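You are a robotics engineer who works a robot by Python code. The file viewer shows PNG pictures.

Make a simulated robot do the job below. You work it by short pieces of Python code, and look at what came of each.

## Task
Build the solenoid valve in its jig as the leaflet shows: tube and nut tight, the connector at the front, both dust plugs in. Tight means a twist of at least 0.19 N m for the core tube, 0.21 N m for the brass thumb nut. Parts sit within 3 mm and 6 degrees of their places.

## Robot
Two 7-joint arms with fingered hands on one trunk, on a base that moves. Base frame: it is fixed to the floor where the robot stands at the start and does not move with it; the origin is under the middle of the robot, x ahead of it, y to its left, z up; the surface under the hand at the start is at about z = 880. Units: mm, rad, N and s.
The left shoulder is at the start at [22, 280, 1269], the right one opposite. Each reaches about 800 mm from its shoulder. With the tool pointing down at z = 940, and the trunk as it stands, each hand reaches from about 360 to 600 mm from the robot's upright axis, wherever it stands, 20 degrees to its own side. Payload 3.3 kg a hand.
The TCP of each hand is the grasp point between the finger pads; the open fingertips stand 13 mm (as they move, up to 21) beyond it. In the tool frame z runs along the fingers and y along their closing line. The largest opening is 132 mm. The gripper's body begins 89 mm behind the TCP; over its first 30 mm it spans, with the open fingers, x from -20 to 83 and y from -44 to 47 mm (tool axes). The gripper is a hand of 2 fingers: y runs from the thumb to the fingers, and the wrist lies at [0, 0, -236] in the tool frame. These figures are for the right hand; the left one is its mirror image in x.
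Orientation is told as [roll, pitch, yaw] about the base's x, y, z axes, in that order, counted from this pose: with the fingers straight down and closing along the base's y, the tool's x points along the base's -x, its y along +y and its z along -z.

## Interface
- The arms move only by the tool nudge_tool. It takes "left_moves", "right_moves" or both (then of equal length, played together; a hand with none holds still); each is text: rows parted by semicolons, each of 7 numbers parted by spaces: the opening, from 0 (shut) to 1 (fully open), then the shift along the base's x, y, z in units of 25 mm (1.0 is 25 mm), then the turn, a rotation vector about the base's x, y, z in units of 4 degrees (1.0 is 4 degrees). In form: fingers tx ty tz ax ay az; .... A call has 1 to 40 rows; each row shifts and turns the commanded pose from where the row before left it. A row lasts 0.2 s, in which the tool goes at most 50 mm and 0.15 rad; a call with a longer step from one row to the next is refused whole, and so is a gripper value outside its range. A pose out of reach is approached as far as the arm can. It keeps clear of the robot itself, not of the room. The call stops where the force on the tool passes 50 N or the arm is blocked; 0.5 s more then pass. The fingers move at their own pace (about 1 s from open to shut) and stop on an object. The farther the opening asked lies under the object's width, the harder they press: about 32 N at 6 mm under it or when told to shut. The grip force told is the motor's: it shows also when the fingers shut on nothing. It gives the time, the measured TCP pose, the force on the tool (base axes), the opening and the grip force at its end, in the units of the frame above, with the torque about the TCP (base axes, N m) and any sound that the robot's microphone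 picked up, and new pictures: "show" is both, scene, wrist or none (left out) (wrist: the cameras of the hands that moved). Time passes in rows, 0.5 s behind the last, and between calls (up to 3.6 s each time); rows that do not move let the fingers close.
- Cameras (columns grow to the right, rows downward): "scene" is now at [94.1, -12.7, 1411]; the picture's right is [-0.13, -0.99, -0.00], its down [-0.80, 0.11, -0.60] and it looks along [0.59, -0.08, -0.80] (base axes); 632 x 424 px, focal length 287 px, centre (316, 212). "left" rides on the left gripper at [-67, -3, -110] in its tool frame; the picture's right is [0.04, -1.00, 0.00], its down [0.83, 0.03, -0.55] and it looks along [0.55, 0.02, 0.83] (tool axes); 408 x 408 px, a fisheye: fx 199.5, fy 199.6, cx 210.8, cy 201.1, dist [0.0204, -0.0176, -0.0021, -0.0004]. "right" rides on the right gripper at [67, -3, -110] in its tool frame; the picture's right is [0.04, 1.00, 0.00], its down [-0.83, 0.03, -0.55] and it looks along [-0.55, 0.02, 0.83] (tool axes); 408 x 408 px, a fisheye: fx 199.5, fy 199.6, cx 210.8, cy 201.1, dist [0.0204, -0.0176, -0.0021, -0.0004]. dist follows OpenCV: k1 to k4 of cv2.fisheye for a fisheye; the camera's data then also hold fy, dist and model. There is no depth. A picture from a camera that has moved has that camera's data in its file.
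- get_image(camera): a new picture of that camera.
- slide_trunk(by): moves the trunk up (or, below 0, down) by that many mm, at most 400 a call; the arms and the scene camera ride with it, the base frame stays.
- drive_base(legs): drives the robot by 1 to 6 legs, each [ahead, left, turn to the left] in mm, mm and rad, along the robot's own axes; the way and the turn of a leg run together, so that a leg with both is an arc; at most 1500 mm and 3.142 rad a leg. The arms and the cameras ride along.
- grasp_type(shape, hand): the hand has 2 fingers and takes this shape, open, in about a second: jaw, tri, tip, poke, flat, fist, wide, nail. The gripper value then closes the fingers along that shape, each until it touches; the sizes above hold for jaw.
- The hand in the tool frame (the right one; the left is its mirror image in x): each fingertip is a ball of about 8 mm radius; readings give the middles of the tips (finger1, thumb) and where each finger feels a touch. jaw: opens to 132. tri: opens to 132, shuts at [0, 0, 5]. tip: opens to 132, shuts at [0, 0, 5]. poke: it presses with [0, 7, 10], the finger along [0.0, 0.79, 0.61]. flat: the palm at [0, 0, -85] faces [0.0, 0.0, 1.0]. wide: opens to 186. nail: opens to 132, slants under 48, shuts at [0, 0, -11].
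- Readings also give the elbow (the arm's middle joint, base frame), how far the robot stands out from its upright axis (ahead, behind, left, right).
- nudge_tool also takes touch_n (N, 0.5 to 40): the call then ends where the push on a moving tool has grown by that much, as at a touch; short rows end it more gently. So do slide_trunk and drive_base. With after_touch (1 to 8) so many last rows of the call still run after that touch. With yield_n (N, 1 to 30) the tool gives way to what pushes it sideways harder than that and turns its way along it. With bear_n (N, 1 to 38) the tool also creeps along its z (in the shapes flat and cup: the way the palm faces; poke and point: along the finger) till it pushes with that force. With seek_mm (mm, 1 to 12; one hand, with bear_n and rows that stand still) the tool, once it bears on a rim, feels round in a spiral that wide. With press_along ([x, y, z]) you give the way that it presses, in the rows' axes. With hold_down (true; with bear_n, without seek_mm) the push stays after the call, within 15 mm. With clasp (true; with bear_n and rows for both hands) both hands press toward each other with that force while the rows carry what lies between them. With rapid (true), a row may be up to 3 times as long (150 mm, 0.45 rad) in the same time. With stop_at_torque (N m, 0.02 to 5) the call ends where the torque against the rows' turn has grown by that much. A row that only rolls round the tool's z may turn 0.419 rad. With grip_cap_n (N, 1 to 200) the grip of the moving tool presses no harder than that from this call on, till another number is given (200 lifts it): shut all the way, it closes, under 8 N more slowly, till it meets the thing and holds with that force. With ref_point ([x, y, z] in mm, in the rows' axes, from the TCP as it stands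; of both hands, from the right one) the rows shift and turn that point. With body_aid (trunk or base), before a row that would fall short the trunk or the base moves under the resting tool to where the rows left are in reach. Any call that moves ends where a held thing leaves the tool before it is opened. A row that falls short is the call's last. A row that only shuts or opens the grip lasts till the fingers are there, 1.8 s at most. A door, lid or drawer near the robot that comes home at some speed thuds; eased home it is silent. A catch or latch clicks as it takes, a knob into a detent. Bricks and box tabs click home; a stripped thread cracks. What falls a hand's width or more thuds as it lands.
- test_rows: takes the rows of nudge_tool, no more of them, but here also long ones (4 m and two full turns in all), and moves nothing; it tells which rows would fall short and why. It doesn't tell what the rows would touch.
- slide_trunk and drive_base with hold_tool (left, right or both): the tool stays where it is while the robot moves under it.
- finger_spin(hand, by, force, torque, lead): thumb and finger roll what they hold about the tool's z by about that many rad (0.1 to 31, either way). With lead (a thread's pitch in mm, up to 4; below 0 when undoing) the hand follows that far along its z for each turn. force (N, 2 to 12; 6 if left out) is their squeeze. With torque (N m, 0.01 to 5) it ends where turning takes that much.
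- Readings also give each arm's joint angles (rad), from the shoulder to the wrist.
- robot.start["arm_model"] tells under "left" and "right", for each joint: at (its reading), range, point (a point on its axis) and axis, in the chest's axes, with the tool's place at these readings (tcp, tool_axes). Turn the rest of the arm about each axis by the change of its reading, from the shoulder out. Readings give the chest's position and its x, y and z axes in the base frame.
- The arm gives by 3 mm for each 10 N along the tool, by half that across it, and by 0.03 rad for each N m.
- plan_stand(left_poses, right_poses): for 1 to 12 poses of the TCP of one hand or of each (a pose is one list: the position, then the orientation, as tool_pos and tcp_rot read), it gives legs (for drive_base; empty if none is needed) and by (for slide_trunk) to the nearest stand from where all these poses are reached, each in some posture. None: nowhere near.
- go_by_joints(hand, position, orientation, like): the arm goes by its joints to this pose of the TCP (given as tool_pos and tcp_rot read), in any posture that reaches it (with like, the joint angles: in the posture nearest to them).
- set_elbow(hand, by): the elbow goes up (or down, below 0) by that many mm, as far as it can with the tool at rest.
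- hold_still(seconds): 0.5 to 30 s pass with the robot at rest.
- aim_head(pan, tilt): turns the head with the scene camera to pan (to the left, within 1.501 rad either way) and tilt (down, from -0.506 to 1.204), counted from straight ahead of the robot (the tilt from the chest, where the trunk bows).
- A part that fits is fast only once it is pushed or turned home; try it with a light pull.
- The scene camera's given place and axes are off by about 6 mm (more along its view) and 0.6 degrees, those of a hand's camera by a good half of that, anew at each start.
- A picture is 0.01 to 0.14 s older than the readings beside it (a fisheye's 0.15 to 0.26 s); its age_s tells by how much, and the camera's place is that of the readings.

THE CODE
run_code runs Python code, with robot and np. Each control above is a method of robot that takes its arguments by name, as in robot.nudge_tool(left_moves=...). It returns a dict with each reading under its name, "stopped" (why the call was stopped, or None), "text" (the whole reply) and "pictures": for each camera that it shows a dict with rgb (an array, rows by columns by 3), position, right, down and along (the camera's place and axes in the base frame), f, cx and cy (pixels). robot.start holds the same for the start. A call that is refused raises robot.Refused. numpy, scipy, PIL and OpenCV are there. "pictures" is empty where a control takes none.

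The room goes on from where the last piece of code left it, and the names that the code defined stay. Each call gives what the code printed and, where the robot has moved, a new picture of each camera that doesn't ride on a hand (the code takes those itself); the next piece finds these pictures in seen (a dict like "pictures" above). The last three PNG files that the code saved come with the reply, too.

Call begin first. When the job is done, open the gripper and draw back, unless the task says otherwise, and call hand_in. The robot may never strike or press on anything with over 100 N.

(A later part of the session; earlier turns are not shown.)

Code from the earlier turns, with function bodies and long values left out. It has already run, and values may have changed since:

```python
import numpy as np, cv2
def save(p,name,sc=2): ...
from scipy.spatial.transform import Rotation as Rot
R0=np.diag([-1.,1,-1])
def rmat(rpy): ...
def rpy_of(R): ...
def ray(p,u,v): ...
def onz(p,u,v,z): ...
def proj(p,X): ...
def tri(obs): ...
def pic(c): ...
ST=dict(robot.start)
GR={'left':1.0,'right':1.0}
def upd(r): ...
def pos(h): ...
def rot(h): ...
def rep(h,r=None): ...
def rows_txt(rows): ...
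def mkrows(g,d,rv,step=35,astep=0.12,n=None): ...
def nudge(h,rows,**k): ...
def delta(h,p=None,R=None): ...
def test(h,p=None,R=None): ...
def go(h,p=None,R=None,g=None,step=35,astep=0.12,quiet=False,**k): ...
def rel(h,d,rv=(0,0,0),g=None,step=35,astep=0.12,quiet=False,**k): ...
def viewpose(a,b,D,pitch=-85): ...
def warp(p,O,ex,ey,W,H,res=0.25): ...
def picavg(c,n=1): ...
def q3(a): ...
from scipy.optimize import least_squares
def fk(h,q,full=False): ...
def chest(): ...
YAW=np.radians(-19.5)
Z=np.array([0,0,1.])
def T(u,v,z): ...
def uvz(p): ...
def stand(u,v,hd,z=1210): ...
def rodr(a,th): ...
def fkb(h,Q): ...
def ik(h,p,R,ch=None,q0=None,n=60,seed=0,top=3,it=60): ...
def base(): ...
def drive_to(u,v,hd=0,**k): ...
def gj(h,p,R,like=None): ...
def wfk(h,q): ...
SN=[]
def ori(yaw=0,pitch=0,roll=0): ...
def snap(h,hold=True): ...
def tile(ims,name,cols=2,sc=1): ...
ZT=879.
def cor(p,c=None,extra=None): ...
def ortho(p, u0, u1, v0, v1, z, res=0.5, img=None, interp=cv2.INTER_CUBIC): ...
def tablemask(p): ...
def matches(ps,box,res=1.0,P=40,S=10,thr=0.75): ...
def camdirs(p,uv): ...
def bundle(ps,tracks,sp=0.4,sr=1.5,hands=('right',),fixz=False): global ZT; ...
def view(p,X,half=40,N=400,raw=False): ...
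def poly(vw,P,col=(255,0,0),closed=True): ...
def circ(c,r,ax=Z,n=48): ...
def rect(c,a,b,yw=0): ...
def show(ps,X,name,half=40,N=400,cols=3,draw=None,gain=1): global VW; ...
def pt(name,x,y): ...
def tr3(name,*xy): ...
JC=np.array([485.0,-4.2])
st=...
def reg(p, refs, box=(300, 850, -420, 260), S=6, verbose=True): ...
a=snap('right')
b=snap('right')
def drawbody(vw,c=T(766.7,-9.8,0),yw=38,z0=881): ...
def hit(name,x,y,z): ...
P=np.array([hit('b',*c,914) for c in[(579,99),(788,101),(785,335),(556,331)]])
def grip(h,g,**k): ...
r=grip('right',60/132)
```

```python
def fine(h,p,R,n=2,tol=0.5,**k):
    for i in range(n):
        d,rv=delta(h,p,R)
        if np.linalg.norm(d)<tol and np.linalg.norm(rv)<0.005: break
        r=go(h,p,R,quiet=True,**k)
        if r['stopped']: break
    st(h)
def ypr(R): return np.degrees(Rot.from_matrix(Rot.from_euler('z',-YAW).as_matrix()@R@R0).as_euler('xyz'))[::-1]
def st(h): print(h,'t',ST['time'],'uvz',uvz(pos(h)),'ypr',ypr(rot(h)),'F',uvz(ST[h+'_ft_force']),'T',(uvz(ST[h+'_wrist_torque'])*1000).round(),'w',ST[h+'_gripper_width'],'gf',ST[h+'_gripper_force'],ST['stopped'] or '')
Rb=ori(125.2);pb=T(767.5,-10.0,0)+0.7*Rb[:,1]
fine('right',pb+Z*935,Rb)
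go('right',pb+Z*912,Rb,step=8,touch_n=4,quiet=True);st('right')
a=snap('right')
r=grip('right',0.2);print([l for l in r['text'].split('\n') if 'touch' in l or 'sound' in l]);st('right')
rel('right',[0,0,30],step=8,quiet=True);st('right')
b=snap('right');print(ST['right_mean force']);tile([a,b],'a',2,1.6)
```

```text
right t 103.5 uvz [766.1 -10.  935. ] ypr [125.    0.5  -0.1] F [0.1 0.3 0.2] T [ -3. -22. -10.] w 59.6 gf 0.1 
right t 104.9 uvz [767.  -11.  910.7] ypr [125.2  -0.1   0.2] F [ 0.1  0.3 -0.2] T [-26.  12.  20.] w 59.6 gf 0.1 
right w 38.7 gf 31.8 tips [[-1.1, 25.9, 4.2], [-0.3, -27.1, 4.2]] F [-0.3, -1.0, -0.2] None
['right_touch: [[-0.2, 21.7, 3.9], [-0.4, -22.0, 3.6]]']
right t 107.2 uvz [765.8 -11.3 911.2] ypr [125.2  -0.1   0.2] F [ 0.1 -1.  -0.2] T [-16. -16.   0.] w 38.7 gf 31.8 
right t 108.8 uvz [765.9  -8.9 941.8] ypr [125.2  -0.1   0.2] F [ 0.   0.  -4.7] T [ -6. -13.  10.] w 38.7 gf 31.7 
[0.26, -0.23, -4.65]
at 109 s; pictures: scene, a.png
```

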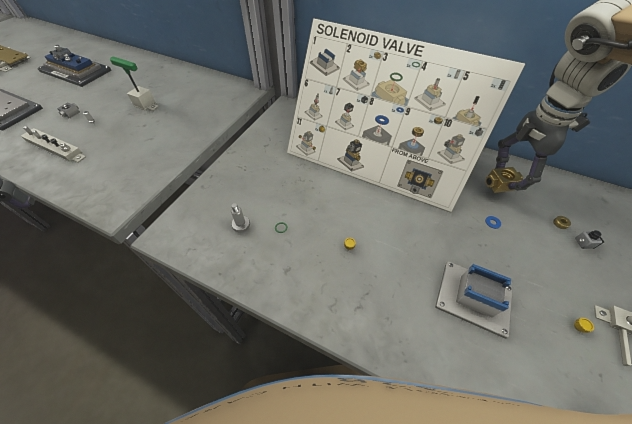

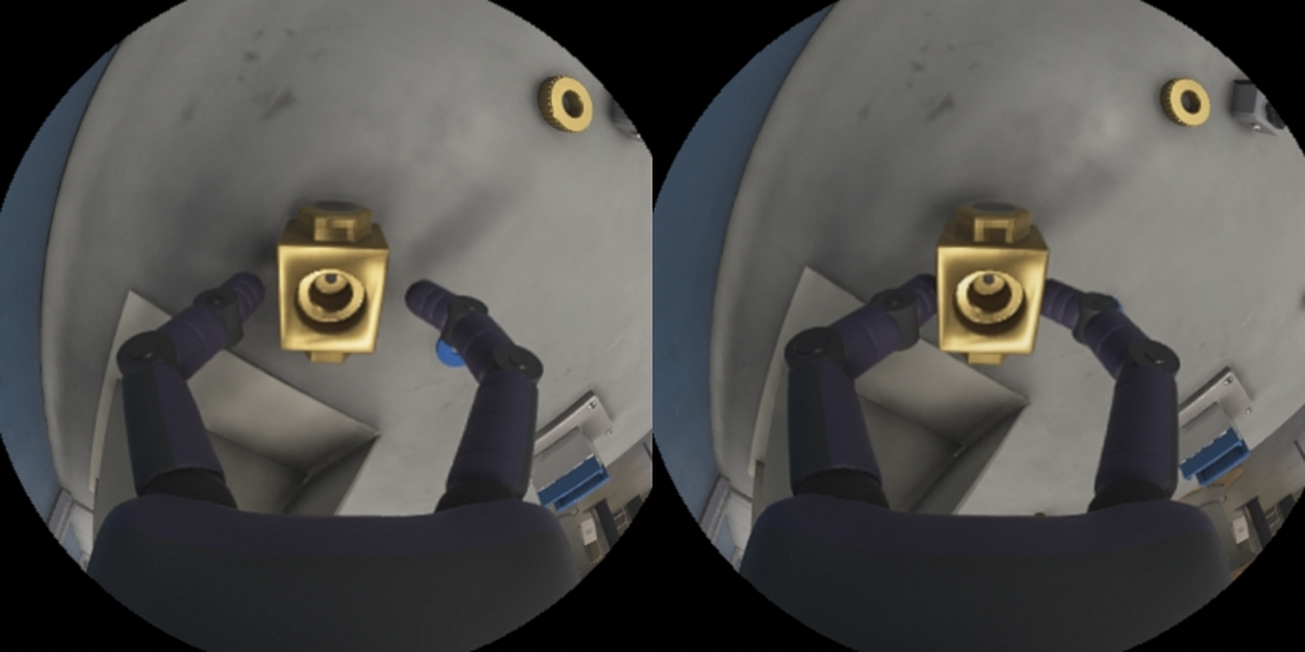

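```python
go('right',T(740,-35,1000),ori(125),step=15,quiet=True)
go('right',T(630,-50,1040),ori(120),step=25,quiet=True);st('right')
r=drive_to(85,130,0);st('right');st('left')
go('right',T(485,-70,1020),ori(90),step=25,quiet=True);st('right')
a=snap('right');reg(a,[0,1,2,3,4,5,6,7,10,11])
go('right',T(485,-4,985),ori(90),step=15,quiet=True);st('right')
b=snap('right');reg(b,[0,1,2,3,4,5,6,7,10,11]);tile([a,b],'a',2,1.6);print(ST['right_joint angles'])
```

```text
right t 112.3 uvz [ 632.5  -52.1 1040.8] ypr [119.9   0.1   0.2] F [ 0.8  0.7 -3.8] T [22. -3.  0.] w 38.7 gf 31.9 
base [ 81.4 126.2] 0.1 None
right t 115.4 uvz [ 412.9 -318.1 1039.3] ypr [86.5  0.   0.1] F [-0.4 -0.1 -4.7] T [  7. -19. -10.] w 38.5 gf 32.5 
left t 115.4 uvz [ 412.4  504.  1129.2] ypr [11.6  0.3  0.1] F [-0.1 -1.2  0.1] T [25. 19. 10.] w 131.8 gf 0.1 
right t 118.8 uvz [ 484.   -71.4 1020.2] ypr [89.9  0.   0.1] F [ 0.7 -1.1 -5.2] T [ 9.  3. 40.] w 38.3 gf 31.7 
reg 19 25 median offset [0.13, 0.29] spread [0.27, 0.24]
right t 120.9 uvz [487.4  -3.4 984.8] ypr [89.9  0.1  0.1] F [-0.4 -0.4 -5.5] T [ 13.  -6. -10.] w 38.3 gf 32.1 
reg 20 50 median offset [0.39, 1.03] spread [0.26, 0.14]
[1.957, 0.154, -2.037, 1.606, -1.152, 0.354, -0.131]
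at 121 s; pictures: scene, a.png
```

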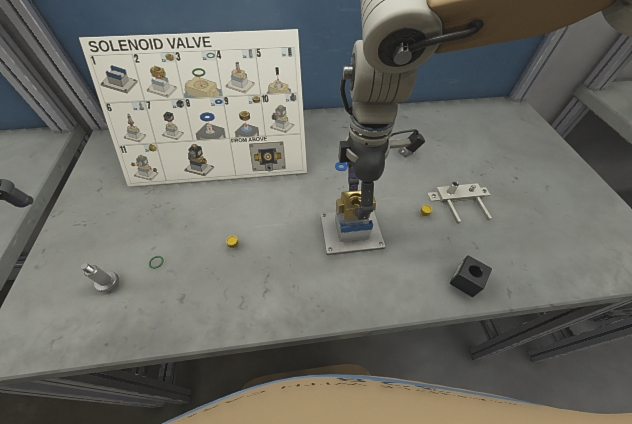

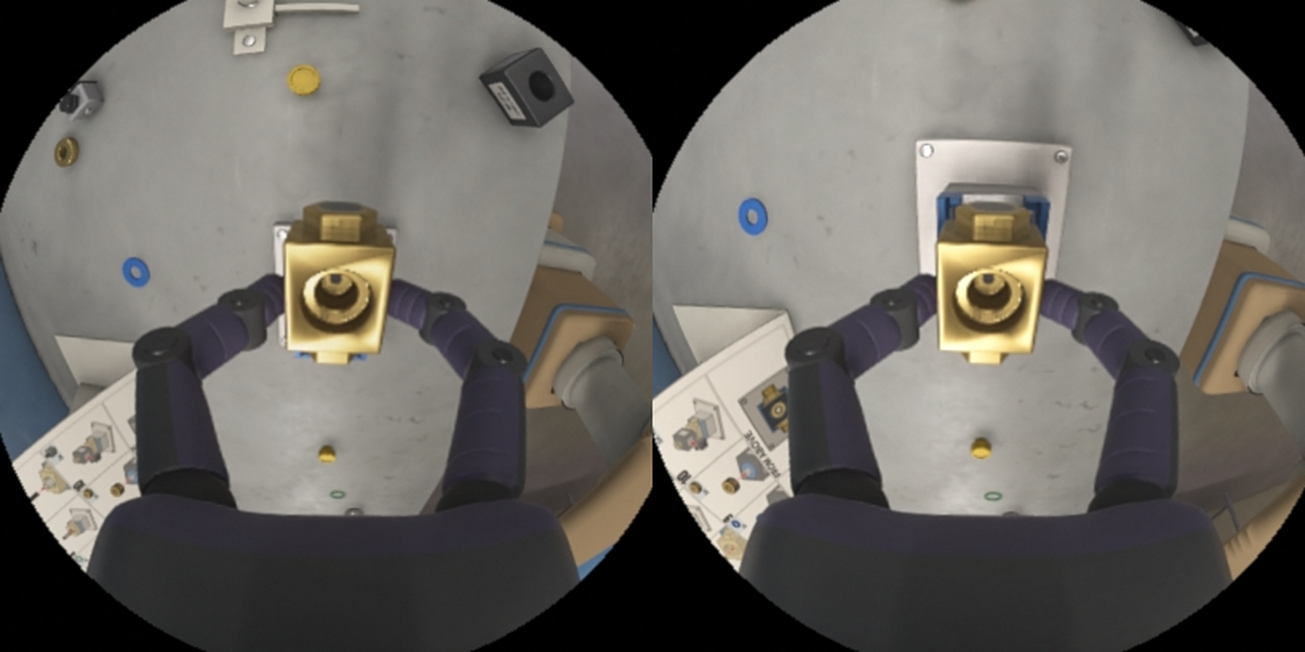

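```python
REF=list(range(15))
def loc(p,refs=None,box=(300,850,-420,520),verbose=True):
    refs=REF if refs is None else refs
    refs=sorted(refs,key=lambda i:np.linalg.norm(SN[i]['position']-p['position']))[:8]
    p['ex']=np.zeros(6);ps=[p]+[SN[i] for i in refs]
    c=uvz(p['position']+p['along']*100);box=(max(box[0],c[0]-260),min(box[1],c[0]+260),max(box[2],c[1]-300),min(box[3],c[1]+300))
    tr=[t for t in matches(ps,box,S=6) if any(o[0]==0 for o in t)]
    if len(tr)<4: print('loc: few',len(tr));p['dT']=np.zeros(3);return p
    uv=np.array([[o[1] for o in t if o[0]==0][0] for t in tr]);cs=[cor(q) for q in ps]
    X=np.array([np.mean([onz(cs[o[0]],*o[1],ZT) for o in t if o[0]!=0],0) for t in tr]);D=camdirs(p,uv)
    def f(x):
        q=cor(p,extra=x);d=D@np.stack([q['right'],q['down'],q['along']]);r=((q['position']+d*((ZT-q['position'][2])/d[:,2])[:,None])-X)[:,:2]/0.4
        r=r/np.sqrt(1+(r**2).sum(1,keepdims=True)/4)**0.8
        return np.r_[r.ravel()*0.7,x/np.array([.7]*3+[2]*3)]
    x=least_squares(f,np.zeros(6)).x;q0=cor(p,extra=np.zeros(6));p['ex']=x;q=cor(p)
    B0=np.stack([q0['right'],q0['down'],q0['along']],1);B1=np.stack([q['right'],q['down'],q['along']],1)
    p['dT']=q['position']+B1@B0.T@(p['tp']-q0['position'])-p['tp']
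    if verbose: print('loc',p['id'],len(tr),'read',uvz(p['tp']),'true-read',uvz(p['dT']),'ex',x)
    return p
loc(a);loc(b)
def drawjig(vw):
    c=T(*JC,0);poly(vw,rect(c+Z*942,54.5,62));poly(vw,rect(c+Z*942,43,50),(0,255,0))
show([2,3,4,7,11,12],T(*JC,935),'a',45,450,draw=drawjig)
show([b],b['tp'],'b',45,700);
```

```text
loc 19 27 read [ 484.4  -71.6 1020.5] true-read [-0.   0.1 -0.5] ex [-0.  -0.2  0.5  0.6  0.5 -0.8]
loc 20 39 read [487.3  -3.8 984.9] true-read [-0.4 -0.6 -0.3] ex [ 0.4 -0.4 -0.1  1.7  0.4 -0.7]
at 121 s; pictures: a.png, b.png
```

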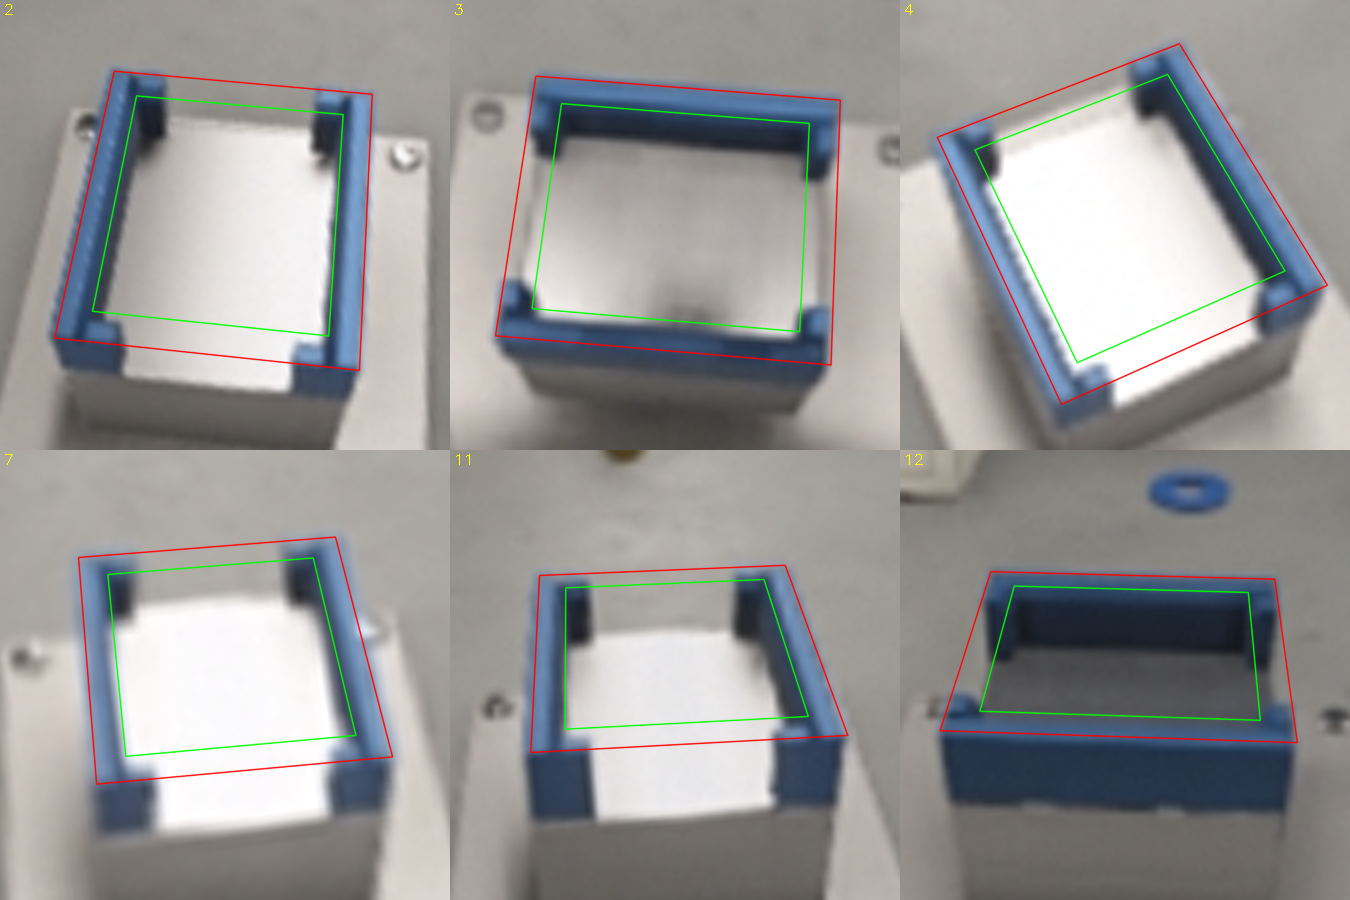

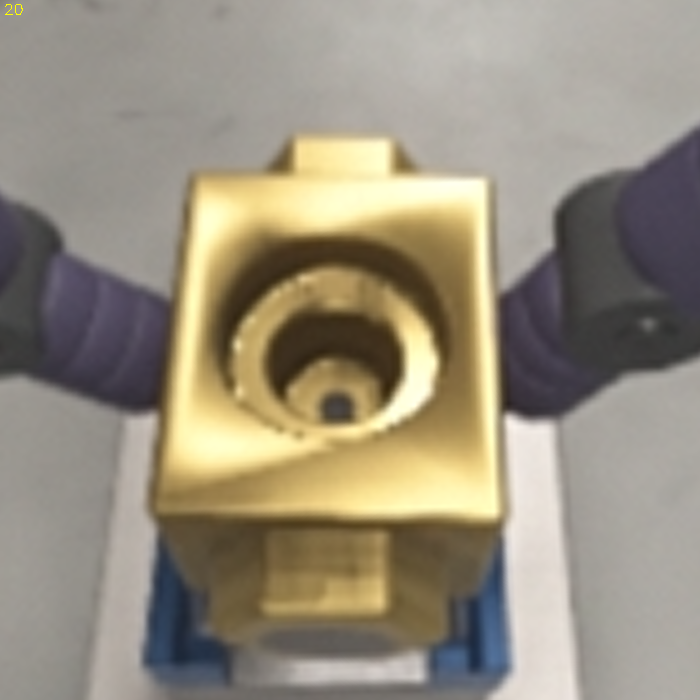

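```python
zt=b['tp'][2]+b['dT'][2]+2.8
P=np.array([hit('b',*c,zt) for c in[(190,172),(495,177),(508,522),(152,517)]]);print(P,P.mean(0))
for i in range(4): d=P[(i+1)%4]-P[i];print(np.hypot(*d[:2]).round(1),np.degrees(np.arctan2(d[1],d[0])).round(1))
off=P.mean(0)-uvz(b['tp']+b['dT']);print('off',off)
```

```text
[[464.7  22.8 987.4]
 [507.1  22.5 987.4]
 [505.8 -27.6 987.4]
 [464.9 -27.5 987.4]] [485.6  -2.4 987.4]
42.5 -0.4
50.1 -91.6
40.9 179.9
50.4 90.2
off [-1.3  2.   2.8]
at 121 s; pictures: none, as the robot has not moved
```

```python
fine('right',T(486.5,-5.9,977),ori(90.3),n=3)
a=loc(snap('right'))
go('right',T(*uvz(pos('right'))[:2],953),step=3,touch_n=4,quiet=True);st('right')
b=loc(snap('right'));print(ST['right_mean force'])
show([a,b],b['tp']-Z*10,'b',50,600);
```

```text
right t 123.1 uvz [486.5  -4.8 976.3] ypr [89.9  0.1  0.4] F [ 0.   0.5 -5.3] T [ 23. -34. -10.] w 38.2 gf 32.1 
loc 21 40 read [486.4  -4.8 976.4] true-read [ 0.2 -0.7 -0.7] ex [-0.1 -0.8  0.2  1.3 -0.3 -0.7]
right t 126.0 uvz [485.3  -3.5 956.2] ypr [90.   0.1  0.4] F [-0.1  3.6 -4.5] T [ -9. -35.  40.] w 38.2 gf 31.6 stopped in row 8 (right hand): the force on the tool changed by as much as was asked; the commanded pose now lies on the row's line, as far along as the tool got
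loc 22 39 read [485.3  -3.5 956.2] true-read [-0.9 -0.6  0.3] ex [ 0.8 -0.3 -0.6 -0.1  1.   1.7]
[0.78, 2.13, -3.84]
at 127 s; pictures: scene, b.png
```

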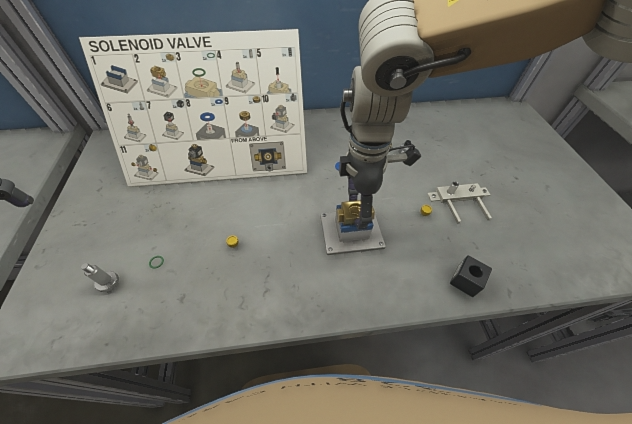

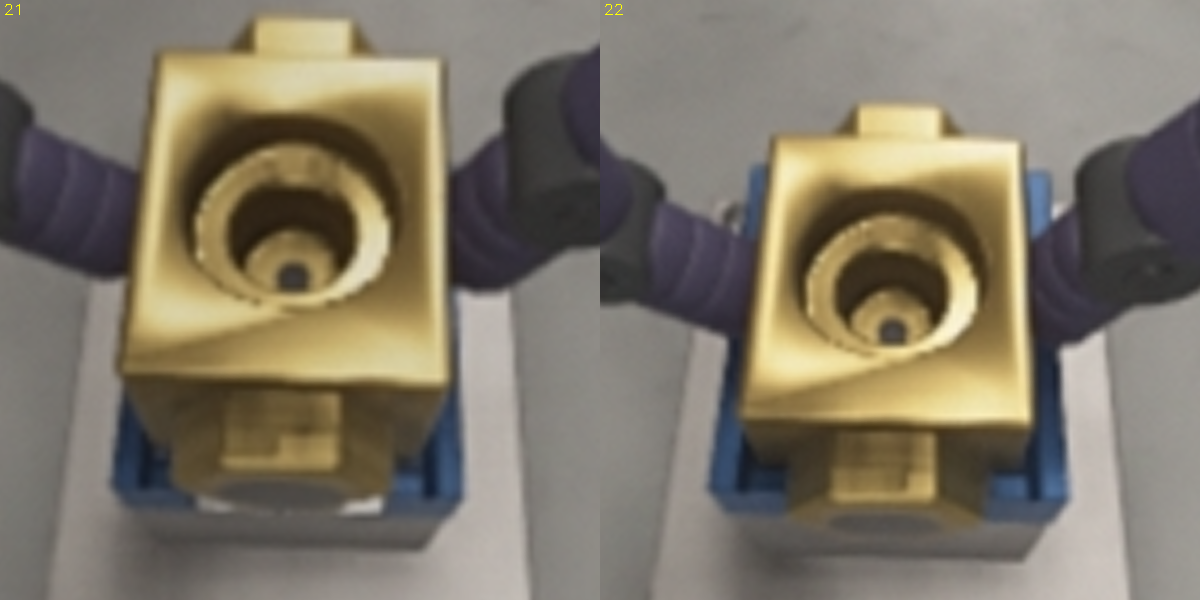

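```python
def still(h,n=3,g=None,**k):
    r=nudge(h,[[GR[h] if g is None else g,0,0,0,0,0,0]]*n,**k);return r
def extra(r):
    for l in r['text'].split('\n'):
        if not any(l.startswith(s) for s in('time','left_t','right_t','left_f','right_f','left_w','right_w','left_g','right_g','left_s','right_s','left_j','right_j','left_e','right_e','trunk','robot x','stands','chest','head','left joints','right joints')) or 'touch' in l: print('   |',l)
r=still('right',4,bear_n=8);st('right');extra(r)
grip('right',0.5);still('right',2)
rel('right',[0,0,25],step=10,quiet=True)
V1=[]
for (u,v,z,yw,pc) in[(485,-4,985,90,0),(485,10,975,90,15),(500,-4,975,0,15),(470,-4,980,180,10),(460,-30,975,45,-10)]:
    go('right',T(u,v,z),ori(yw,pc),g=0.8,quiet=True);V1.append(loc(snap('right')))
show(V1,T(485,-4,955),'b',40,450);
```

```text
right t 127.5 uvz [484.3  -5.1 956.4] ypr [89.9  0.1  0.2] F [-1.3  1.9  1.8] T [ 36. -72.  10.] w 38.4 gf 31.9 
   | left_mean force: [0.04, -0.15, 0.04]
   | right_mean force: [0.28, 1.21, 0.82]
   | right_touch: [[0.1, 21.3, 3.7], [0.6, -20.4, 4.2]]
right w 66.3 gf 0.1 tips [[0.1, 40.9, 5.3], [0.3, -42.1, 4.6]] F [0.0, -0.3, -0.3] None
loc 23 49 read [485.8  -3.7 984.8] true-read [0.3 0.3 0.5] ex [-0.3  0.3 -0.3 -1.6  0.1 -0.1]
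loc 24 51 read [484.3  10.6 974.9] true-read [ 0.2 -0.7  0.6] ex [-0.2 -0.5 -0.8  0.4  0.8 -1.4]
loc 25 89 read [499.7  -3.4 975.7] true-read [ 0.2 -0.4 -0.4] ex [-0.1  0.   0.5 -0.4 -2.   0.1]
loc 26 58 read [471.6  -5.4 980.8] true-read [-0.4 -0.2 -0.3] ex [ 0.3  0.5  0.4  2.1 -0.8 -0.5]
loc 27 25 read [459.5 -31.7 976.2] true-read [ 0.6 -0.8 -0.2] ex [-0.7 -0.3 -0.  -0.3 -2.   1.3]
at 150 s; pictures: scene, b.png
```

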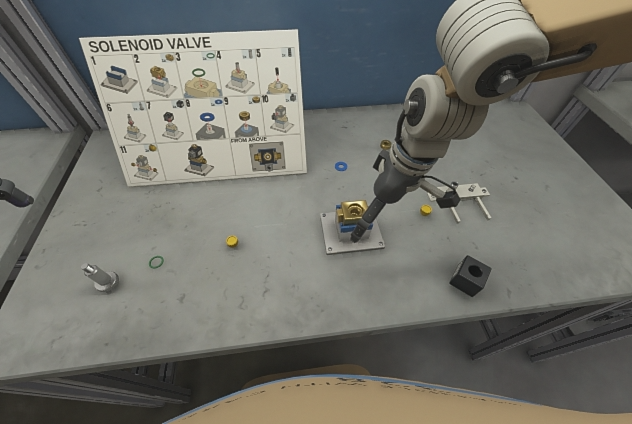

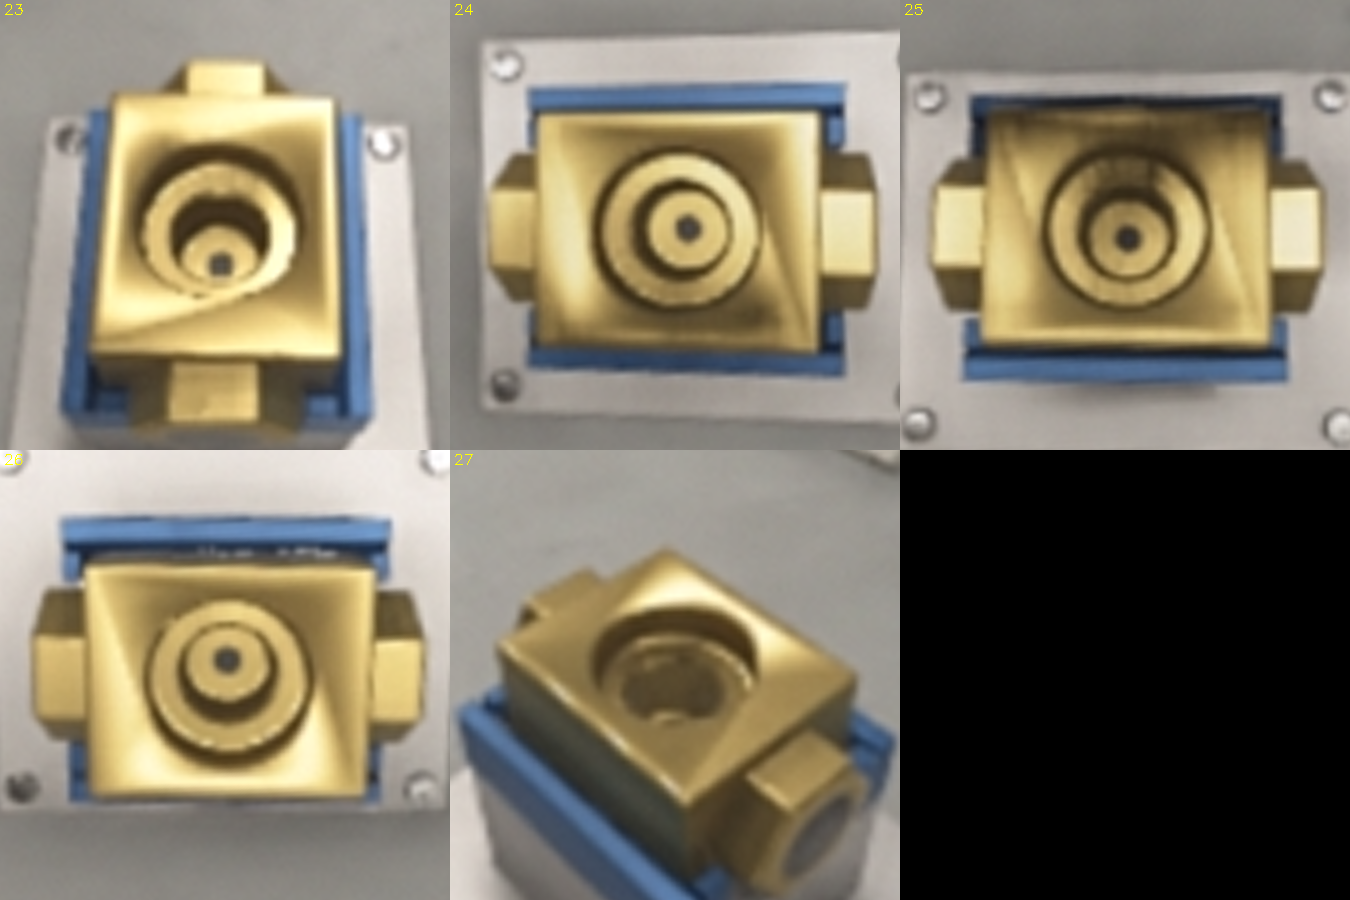

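```python
seat=tr3('b',(220.5,264),(688,229),(1128,238),(227,660))
Cn=[tr3('b',(113,94),(537,351),(982,347),(91,795),(495,645)),
tr3('b',(339,97),(537,114),(988,113),(85,566),(666,547)),
tr3('b',(341,357),(821,112),(1271,112),(378,568),(857,677)),
tr3('b',(91,352),(819,353),(1272,346),(367,797),(686,803))]
print(uvz(np.mean(Cn,0)))
BC=uvz((np.mean(Cn,0)+seat)/2)[:2]
def drawbore(vw):
    c=T(*BC,0);poly(vw,circ(c+Z*959,14.5));poly(vw,circ(c+Z*951,14),(0,255,0));poly(vw,circ(c+Z*951,8),(0,0,255));poly(vw,circ(c+Z*940,7.5),(0,255,255))
show(V1,T(485,-4,955),'b',25,450,draw=drawbore);
```

```text
[484.3  -4.5 937. ] err [ 1.1 -0.1 -0.1 -1.   0.7  1.3 -0.5  0.7]
[463.7  19.9 959.6] err [-1.1 -0.1 -0.3 -4.8  1.5 -0.5 -0.9  3.2 -0.9  0.7]
[504.7  19.7 960. ] err [-3.9  0.7  0.3 -1.6  1.4 -2.9 -1.3 -0.6 -1.2 -0.1]
[504.1 -29.3 960. ] err [-0.4  1.9  0.2 -0.3 -1.   0.5 -1.9  1.1  1.8 -1.1]
[463.8 -28.9 960.3] err [-0.5 -0.9 -0.4 -1.7  0.9  0.1 -0.7  1.2  1.   0.9]
[484.1  -4.7 960. ]
at 150 s; pictures: b.png
```

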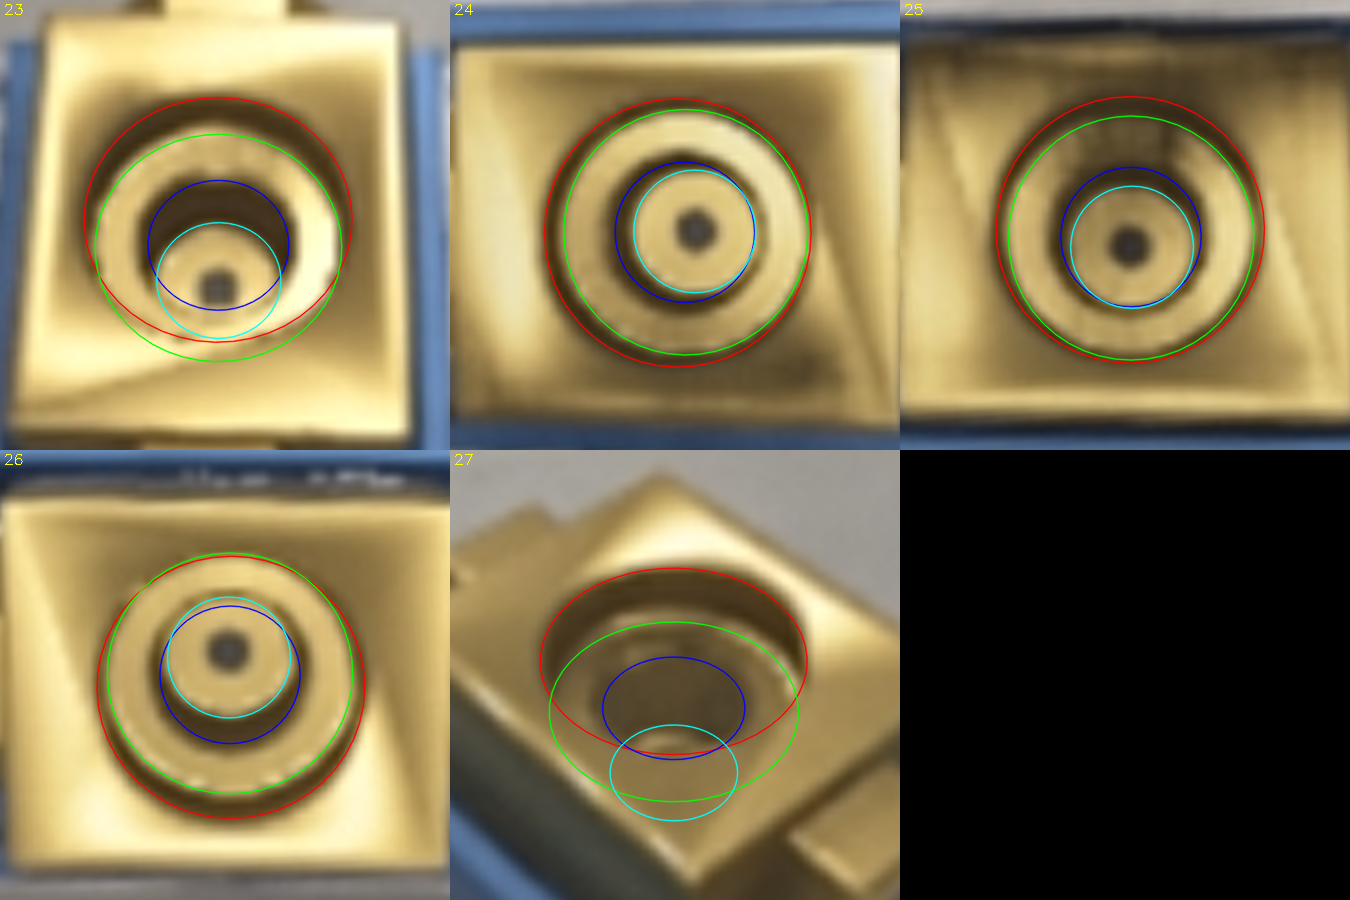

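```python
REF+=[p['id'] for p in V1]
rel('right',[0,0,50],quiet=True);go('right',T(430,-230,1060),ori(20),g=1,quiet=True);st('right')
VL=[]
for (u,v,z,yw,pc,rl) in[(450,400,1020,0,-10,0),(470,280,990,0,-10,0),(490,330,980,0,25,0),(460,330,1000,90,-10,0),(450,250,990,90,25,0),(450,380,1020,180,-10,0),(440,280,990,180,-10,0),(440,360,1010,180,30,0),(470,230,980,180,0,-25),(480,340,1010,235,20,0)]:
    o=ik('left',T(u,v,z),ori(yw,pc,rl),q0=ST['left_joint angles'])[0]
    if o[0]>2: print('skip',o);continue
    go('left',T(u,v,z),ori(yw,pc,rl),g=1,quiet=True);print(uvz(pos('left')),ST['left_joint angles'],ST['stopped']);VL.append(snap('left'))
tile(VL,'a',4,0.9)
```

```text
right t 153.0 uvz [ 431.1 -230.7 1059.4] ypr [20.1  0.3  0.1] F [0.2 0.3 0.5] T [19.  7.  0.] w 131.8 gf 0.0 
[ 450.4  399.4 1021.1] [2.25, 0.663, -2.208, 2.194, -1.091, 0.131, -1.702] None
[472.2 279.5 990.4] [2.072, 0.253, -2.107, 1.972, -1.04, 0.108, -1.475] None
skip (26.3, 0.0, [1.86, -0.09, -2.57, 0.91, -1.17, 1.21, -2.3], [490.0, 216.0, 1317.0])
[458.7 330.2 999.7] [2.039, 0.236, -2.068, 1.808, -1.283, 0.333, -0.082] None
[450.5 250.3 991.1] [1.859, 0.623, -1.929, 1.976, -0.871, 0.211, -0.164] None
[ 449.   380.9 1019.2] [2.07, 0.497, -2.101, 1.751, -1.281, 0.524, 1.183] None
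[440.9 279.8 990. ] [1.934, 0.243, -1.988, 1.67, -1.241, 0.478, 1.398] None
skip (13.4, 0.0, [2.2, 0.41, -2.24, 2.51, -1.11, -0.45, 1.99], [490.0, 360.0, 1406.0])
skip (25.4, 0.0, [1.96, -0.4, -2.32, 1.15, -1.36, 0.65, 1.4], [427.0, 140.0, 1337.0])
[ 478.9  341.5 1010.5] [2.122, 0.152, -2.136, 1.93, -1.271, 0.171, 2.618] None
at 174 s; pictures: scene, a.png
```

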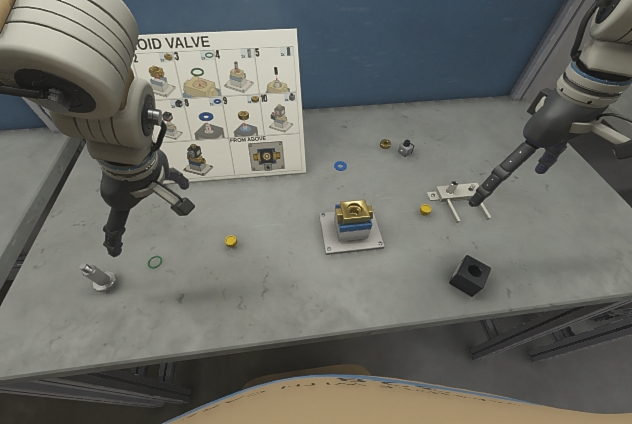

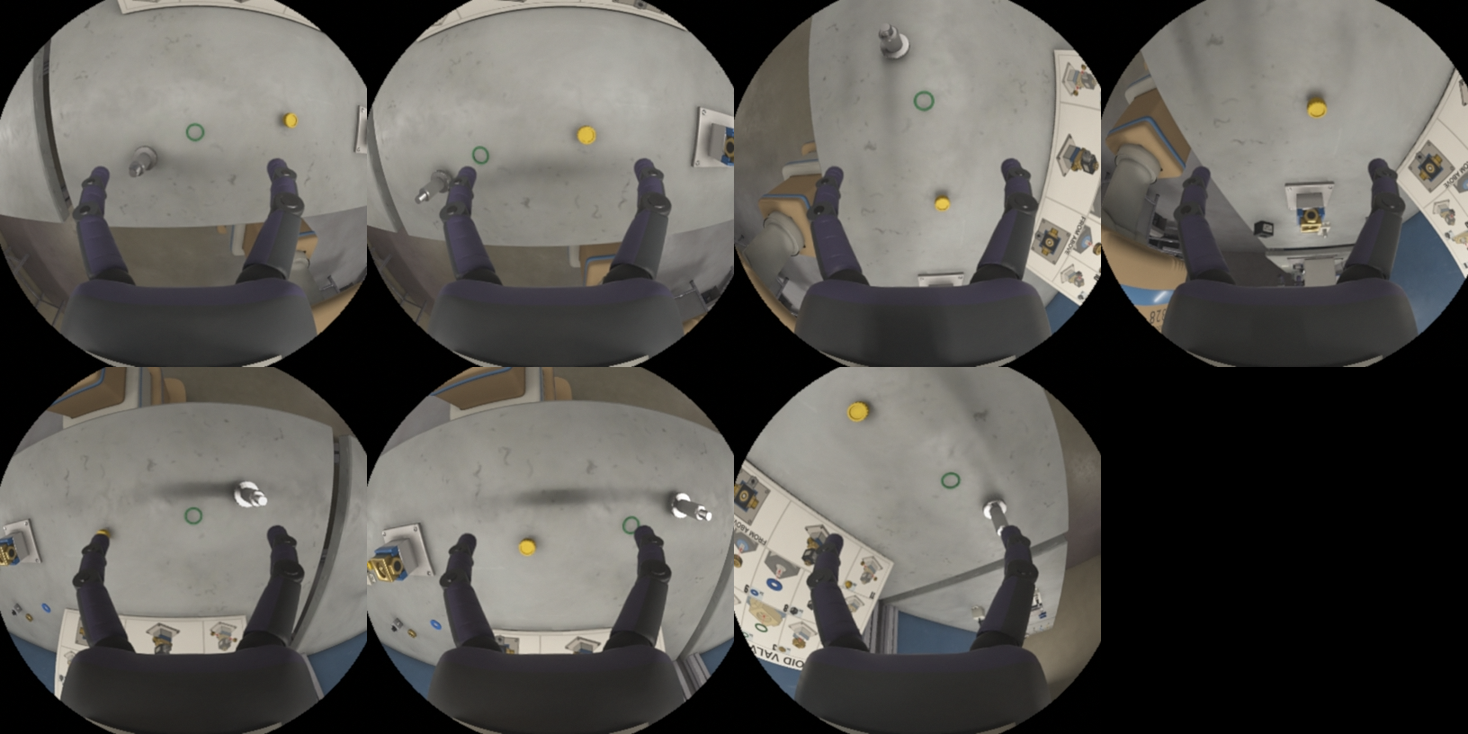

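```python
for (u,v,z,yw,pc,rl) in[(450,380,1000,180,0,30),(420,360,1000,90,30,0),(420,340,975,250,35,0)]:
    o=ik('left',T(u,v,z),ori(yw,pc,rl),q0=ST['left_joint angles'])[0]
    if o[0]>2: print('skip',o);continue
    go('left',T(u,v,z),ori(yw,pc,rl),g=1,quiet=True);print(uvz(pos('left')),ST['left_joint angles'],ST['stopped']);VL.append(snap('left'))
for it in range(3):
    tr=matches(VL,(300,680,60,600),S=10 if it==0 else 5);x=bundle(VL,tr,sp=0.5,hands=('left',),fixz=True)
print(np.array([p['ex'] for p in VL]),[p['id'] for p in VL])
show(VL,T(457,391,882),'a',22,300,cols=5)
show(VL,T(423,469,912),'b',45,300,cols=5)
show(VL,T(478,246,890),'c',22,300,cols=5);
```

```text
[450.6 379.7 999.3] [2.026, 0.997, -2.18, 1.929, -0.833, 0.45, 1.011] None
[ 420.5  359.6 1000.7] [2.018, 1.044, -2.133, 2.096, -0.836, 0.356, -0.457] None
skip (48.4, 0.0, [1.95, -0.17, -2.14, 1.92, -1.47, 0.19, 3.0], [465.0, 191.0, 1349.0])
n 793 cal [2.58, 0.05, -5.68, -0.69, -0.48, 4.92, 881.0] sd [0.25, 0.31, 0.66, 0.7, 1.21, 1.58, 20.0] med res 0.18
n 888 cal [2.6, 0.07, -5.64, -0.52, -0.62, 5.09, 881.0] sd [0.24, 0.3, 0.65, 0.66, 1.18, 1.54, 20.0] med res 0.17
n 881 cal [2.6, 0.07, -5.65, -0.54, -0.69, 5.24, 881.0] sd [0.24, 0.3, 0.66, 0.66, 1.18, 1.54, 20.0] med res 0.17
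[[ 0.1 -0.   0.1  1.2 -1.6  0.4]
 [-0.2 -0.  -0.3  0.8 -0.6  0.9]
 [ 0.6  0.4 -0.3 -0.8  0.4 -1. ]
 [-0.3 -0.   0.3 -0.8 -0.4  0.6]
 [ 0.2 -0.1  0.6  0.  -0.6  0.6]
 [ 0.7 -0.1  0.8  0.2  1.4  0.2]
 [-0.7 -0.4 -0.6 -0.2  1.6 -2.2]
 [ 0.3  0.  -0.5  1.2 -0.4  1. ]
 [-0.7  0.2 -0.1 -1.6  0.1 -0.2]] [28, 29, 30, 31, 32, 33, 34, 35, 36]
at 181 s; pictures: scene, a.png, b.png, c.png
```

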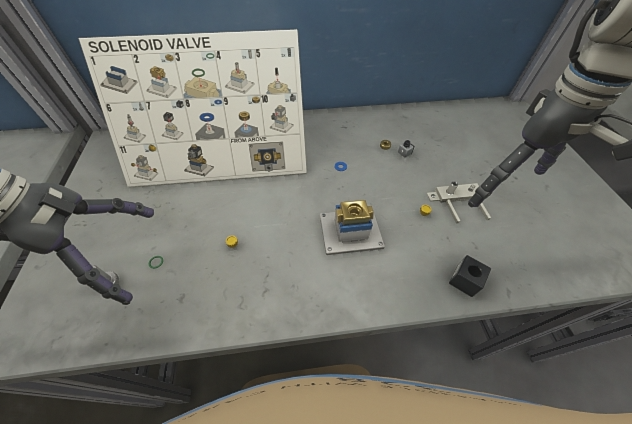

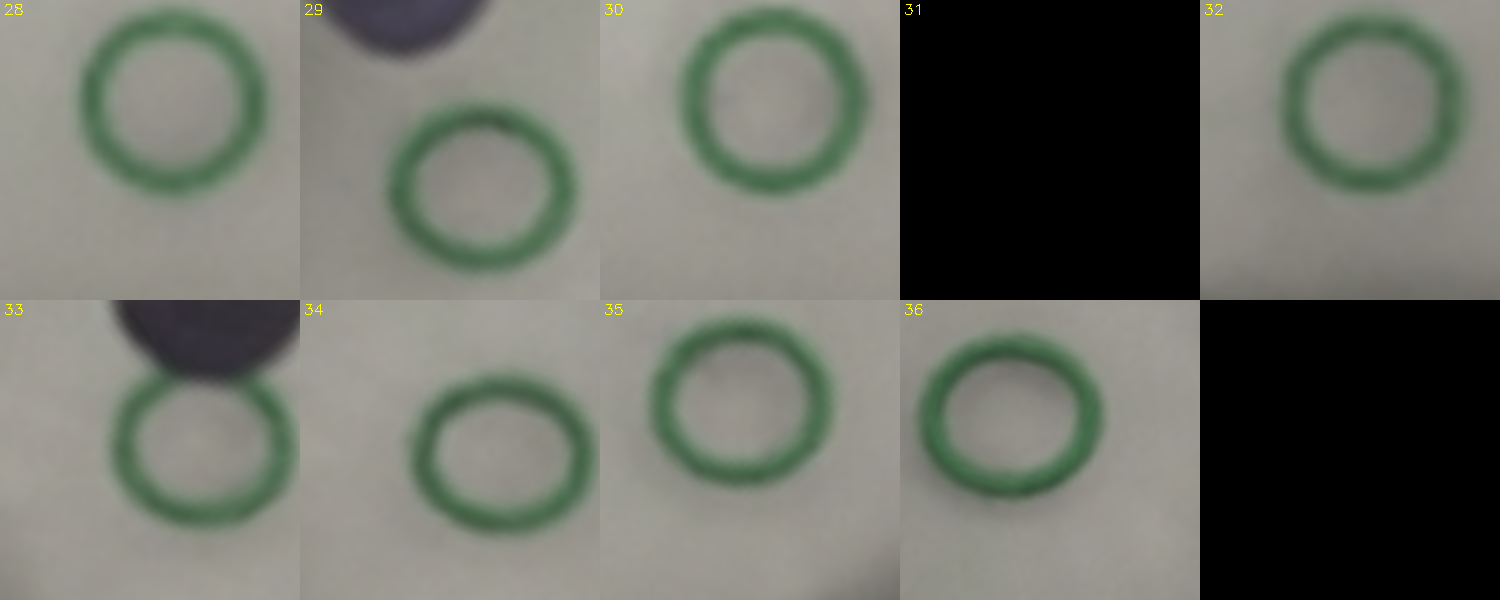

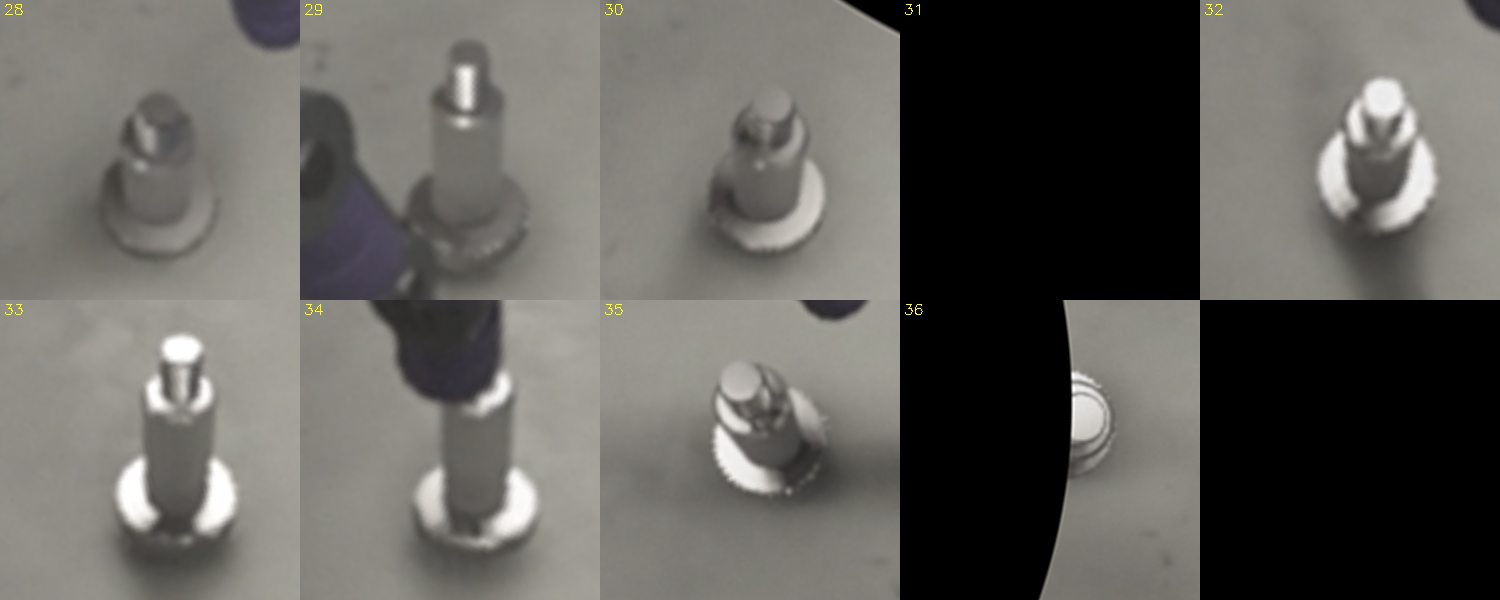

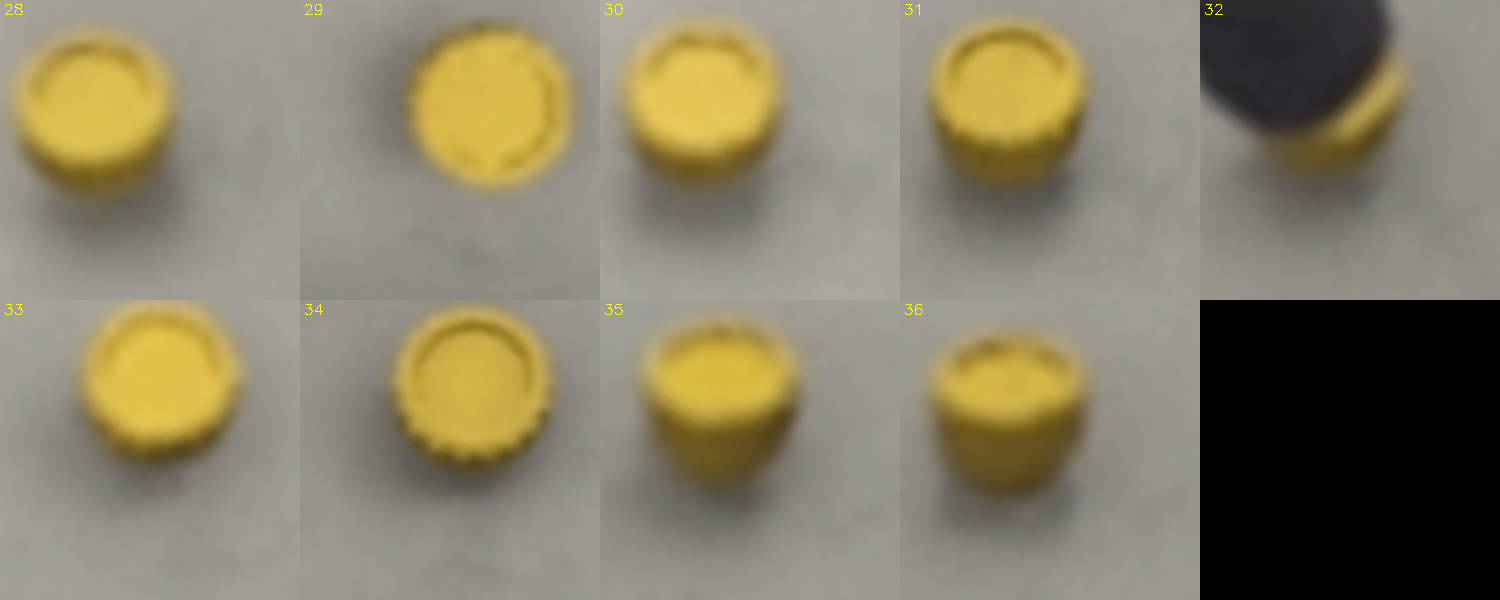

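```python
REF+=[p['id'] for p in VL]
oring=tr3('a',(172,102),(483,188),(774,101),(1372,104),(502,454),(741,402),(1011,417))
tubetop=tr3('b',(157,109),(468,53),(770,106),(1383,96),(181,349),(740,382))
tubefl=tr3('b',(159,203),(766,196),(1377,178),(176,494),(476,505),(771,441))
plugL=tr3('c',(94,100),(490,107),(702,91),(1007,83),(160,378),(473,382),(720,375),(1007,380))
go('left',T(464,388,1010),ori(180),quiet=True);st('left')
r=upd(robot.grasp_type(shape='nail',hand='left'));print(ST['left_fingertips'],ST['left_gripper_width'])
for w in(46,37,27,20,10): grip('left',w/132)
grip('left',37/132)
a=loc(snap('left'));save(a,'a',2.5)
```

```text
[464.1 387.7 882.1] err [ 0.4  0.  -0.8 -0.6 -1.8  0.5  0.1 -1.4  1.1  1.1  0.1 -0.1  0.8  0.3]
[430.5 465.  954.2] err [ 2.3 -0.3  0.4 -1.   0.4 -3.2  0.   3.5 -0.5  1.4  1.3 -0.8]
[430.8 464.8 892.9] err [-1.4 -3.   0.5 -0.2 -0.1 -1.6  0.8  3.8 -0.3 -0.2 -0.1 -2.3]
[485.3 241.2 897.9] err [ 1.   1.   0.9  1.9  1.  -0.8 -0.2  1.5 -1.5 -4.2  0.9 -2.  -0.   0.7
  1.8  1.5]
left t 184.3 uvz [ 463.5  386.5 1012. ] ypr [-180.     0.1   -0.1] F [0.1 0.3 0.3] T [-16.  16.   0.] w 131.8 gf 0.0 
[[0.0, 74.3, 5.2], [-0.1, -75.4, 4.5]] 131.8
left w 47.2 gf 0.3 tips [[0.0, 31.3, -11.2], [0.7, -32.1, -11.1]] F [-0.1, -0.2, -0.5] None
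left w 36.2 gf 0.1 tips [[0.1, 25.7, -10.7], [-0.5, -26.1, -10.8]] F [0.6, 0.4, 0.3] None
left w 22.6 gf 0.0 tips [[-0.2, 19.7, -10.7], [0.1, -21.5, -10.5]] F [-0.7, -1.3, -0.5] None
left w 16.5 gf 0.0 tips [[0.1, 15.9, -10.7], [0.0, -17.5, -10.9]] F [0.1, 0.7, -0.2] None
left w 8.2 gf 0.3 tips [[0.0, 12.2, -11.4], [0.7, -13.0, -11.8]] F [0.0, 1.3, 0.9] None
left w 35.1 gf 0.0 tips [[0.4, 25.4, -9.4], [-0.1, -28.1, -11.3]] F [-0.6, -0.1, 1.1] None
loc 37 94 read [ 464.2  388.2 1011.7] true-read [ 0.4 -0.8  0.6] ex [-0.8  0.5 -0.3 -1.4  0.4  0.5]
at 193 s; pictures: scene, a.png
```

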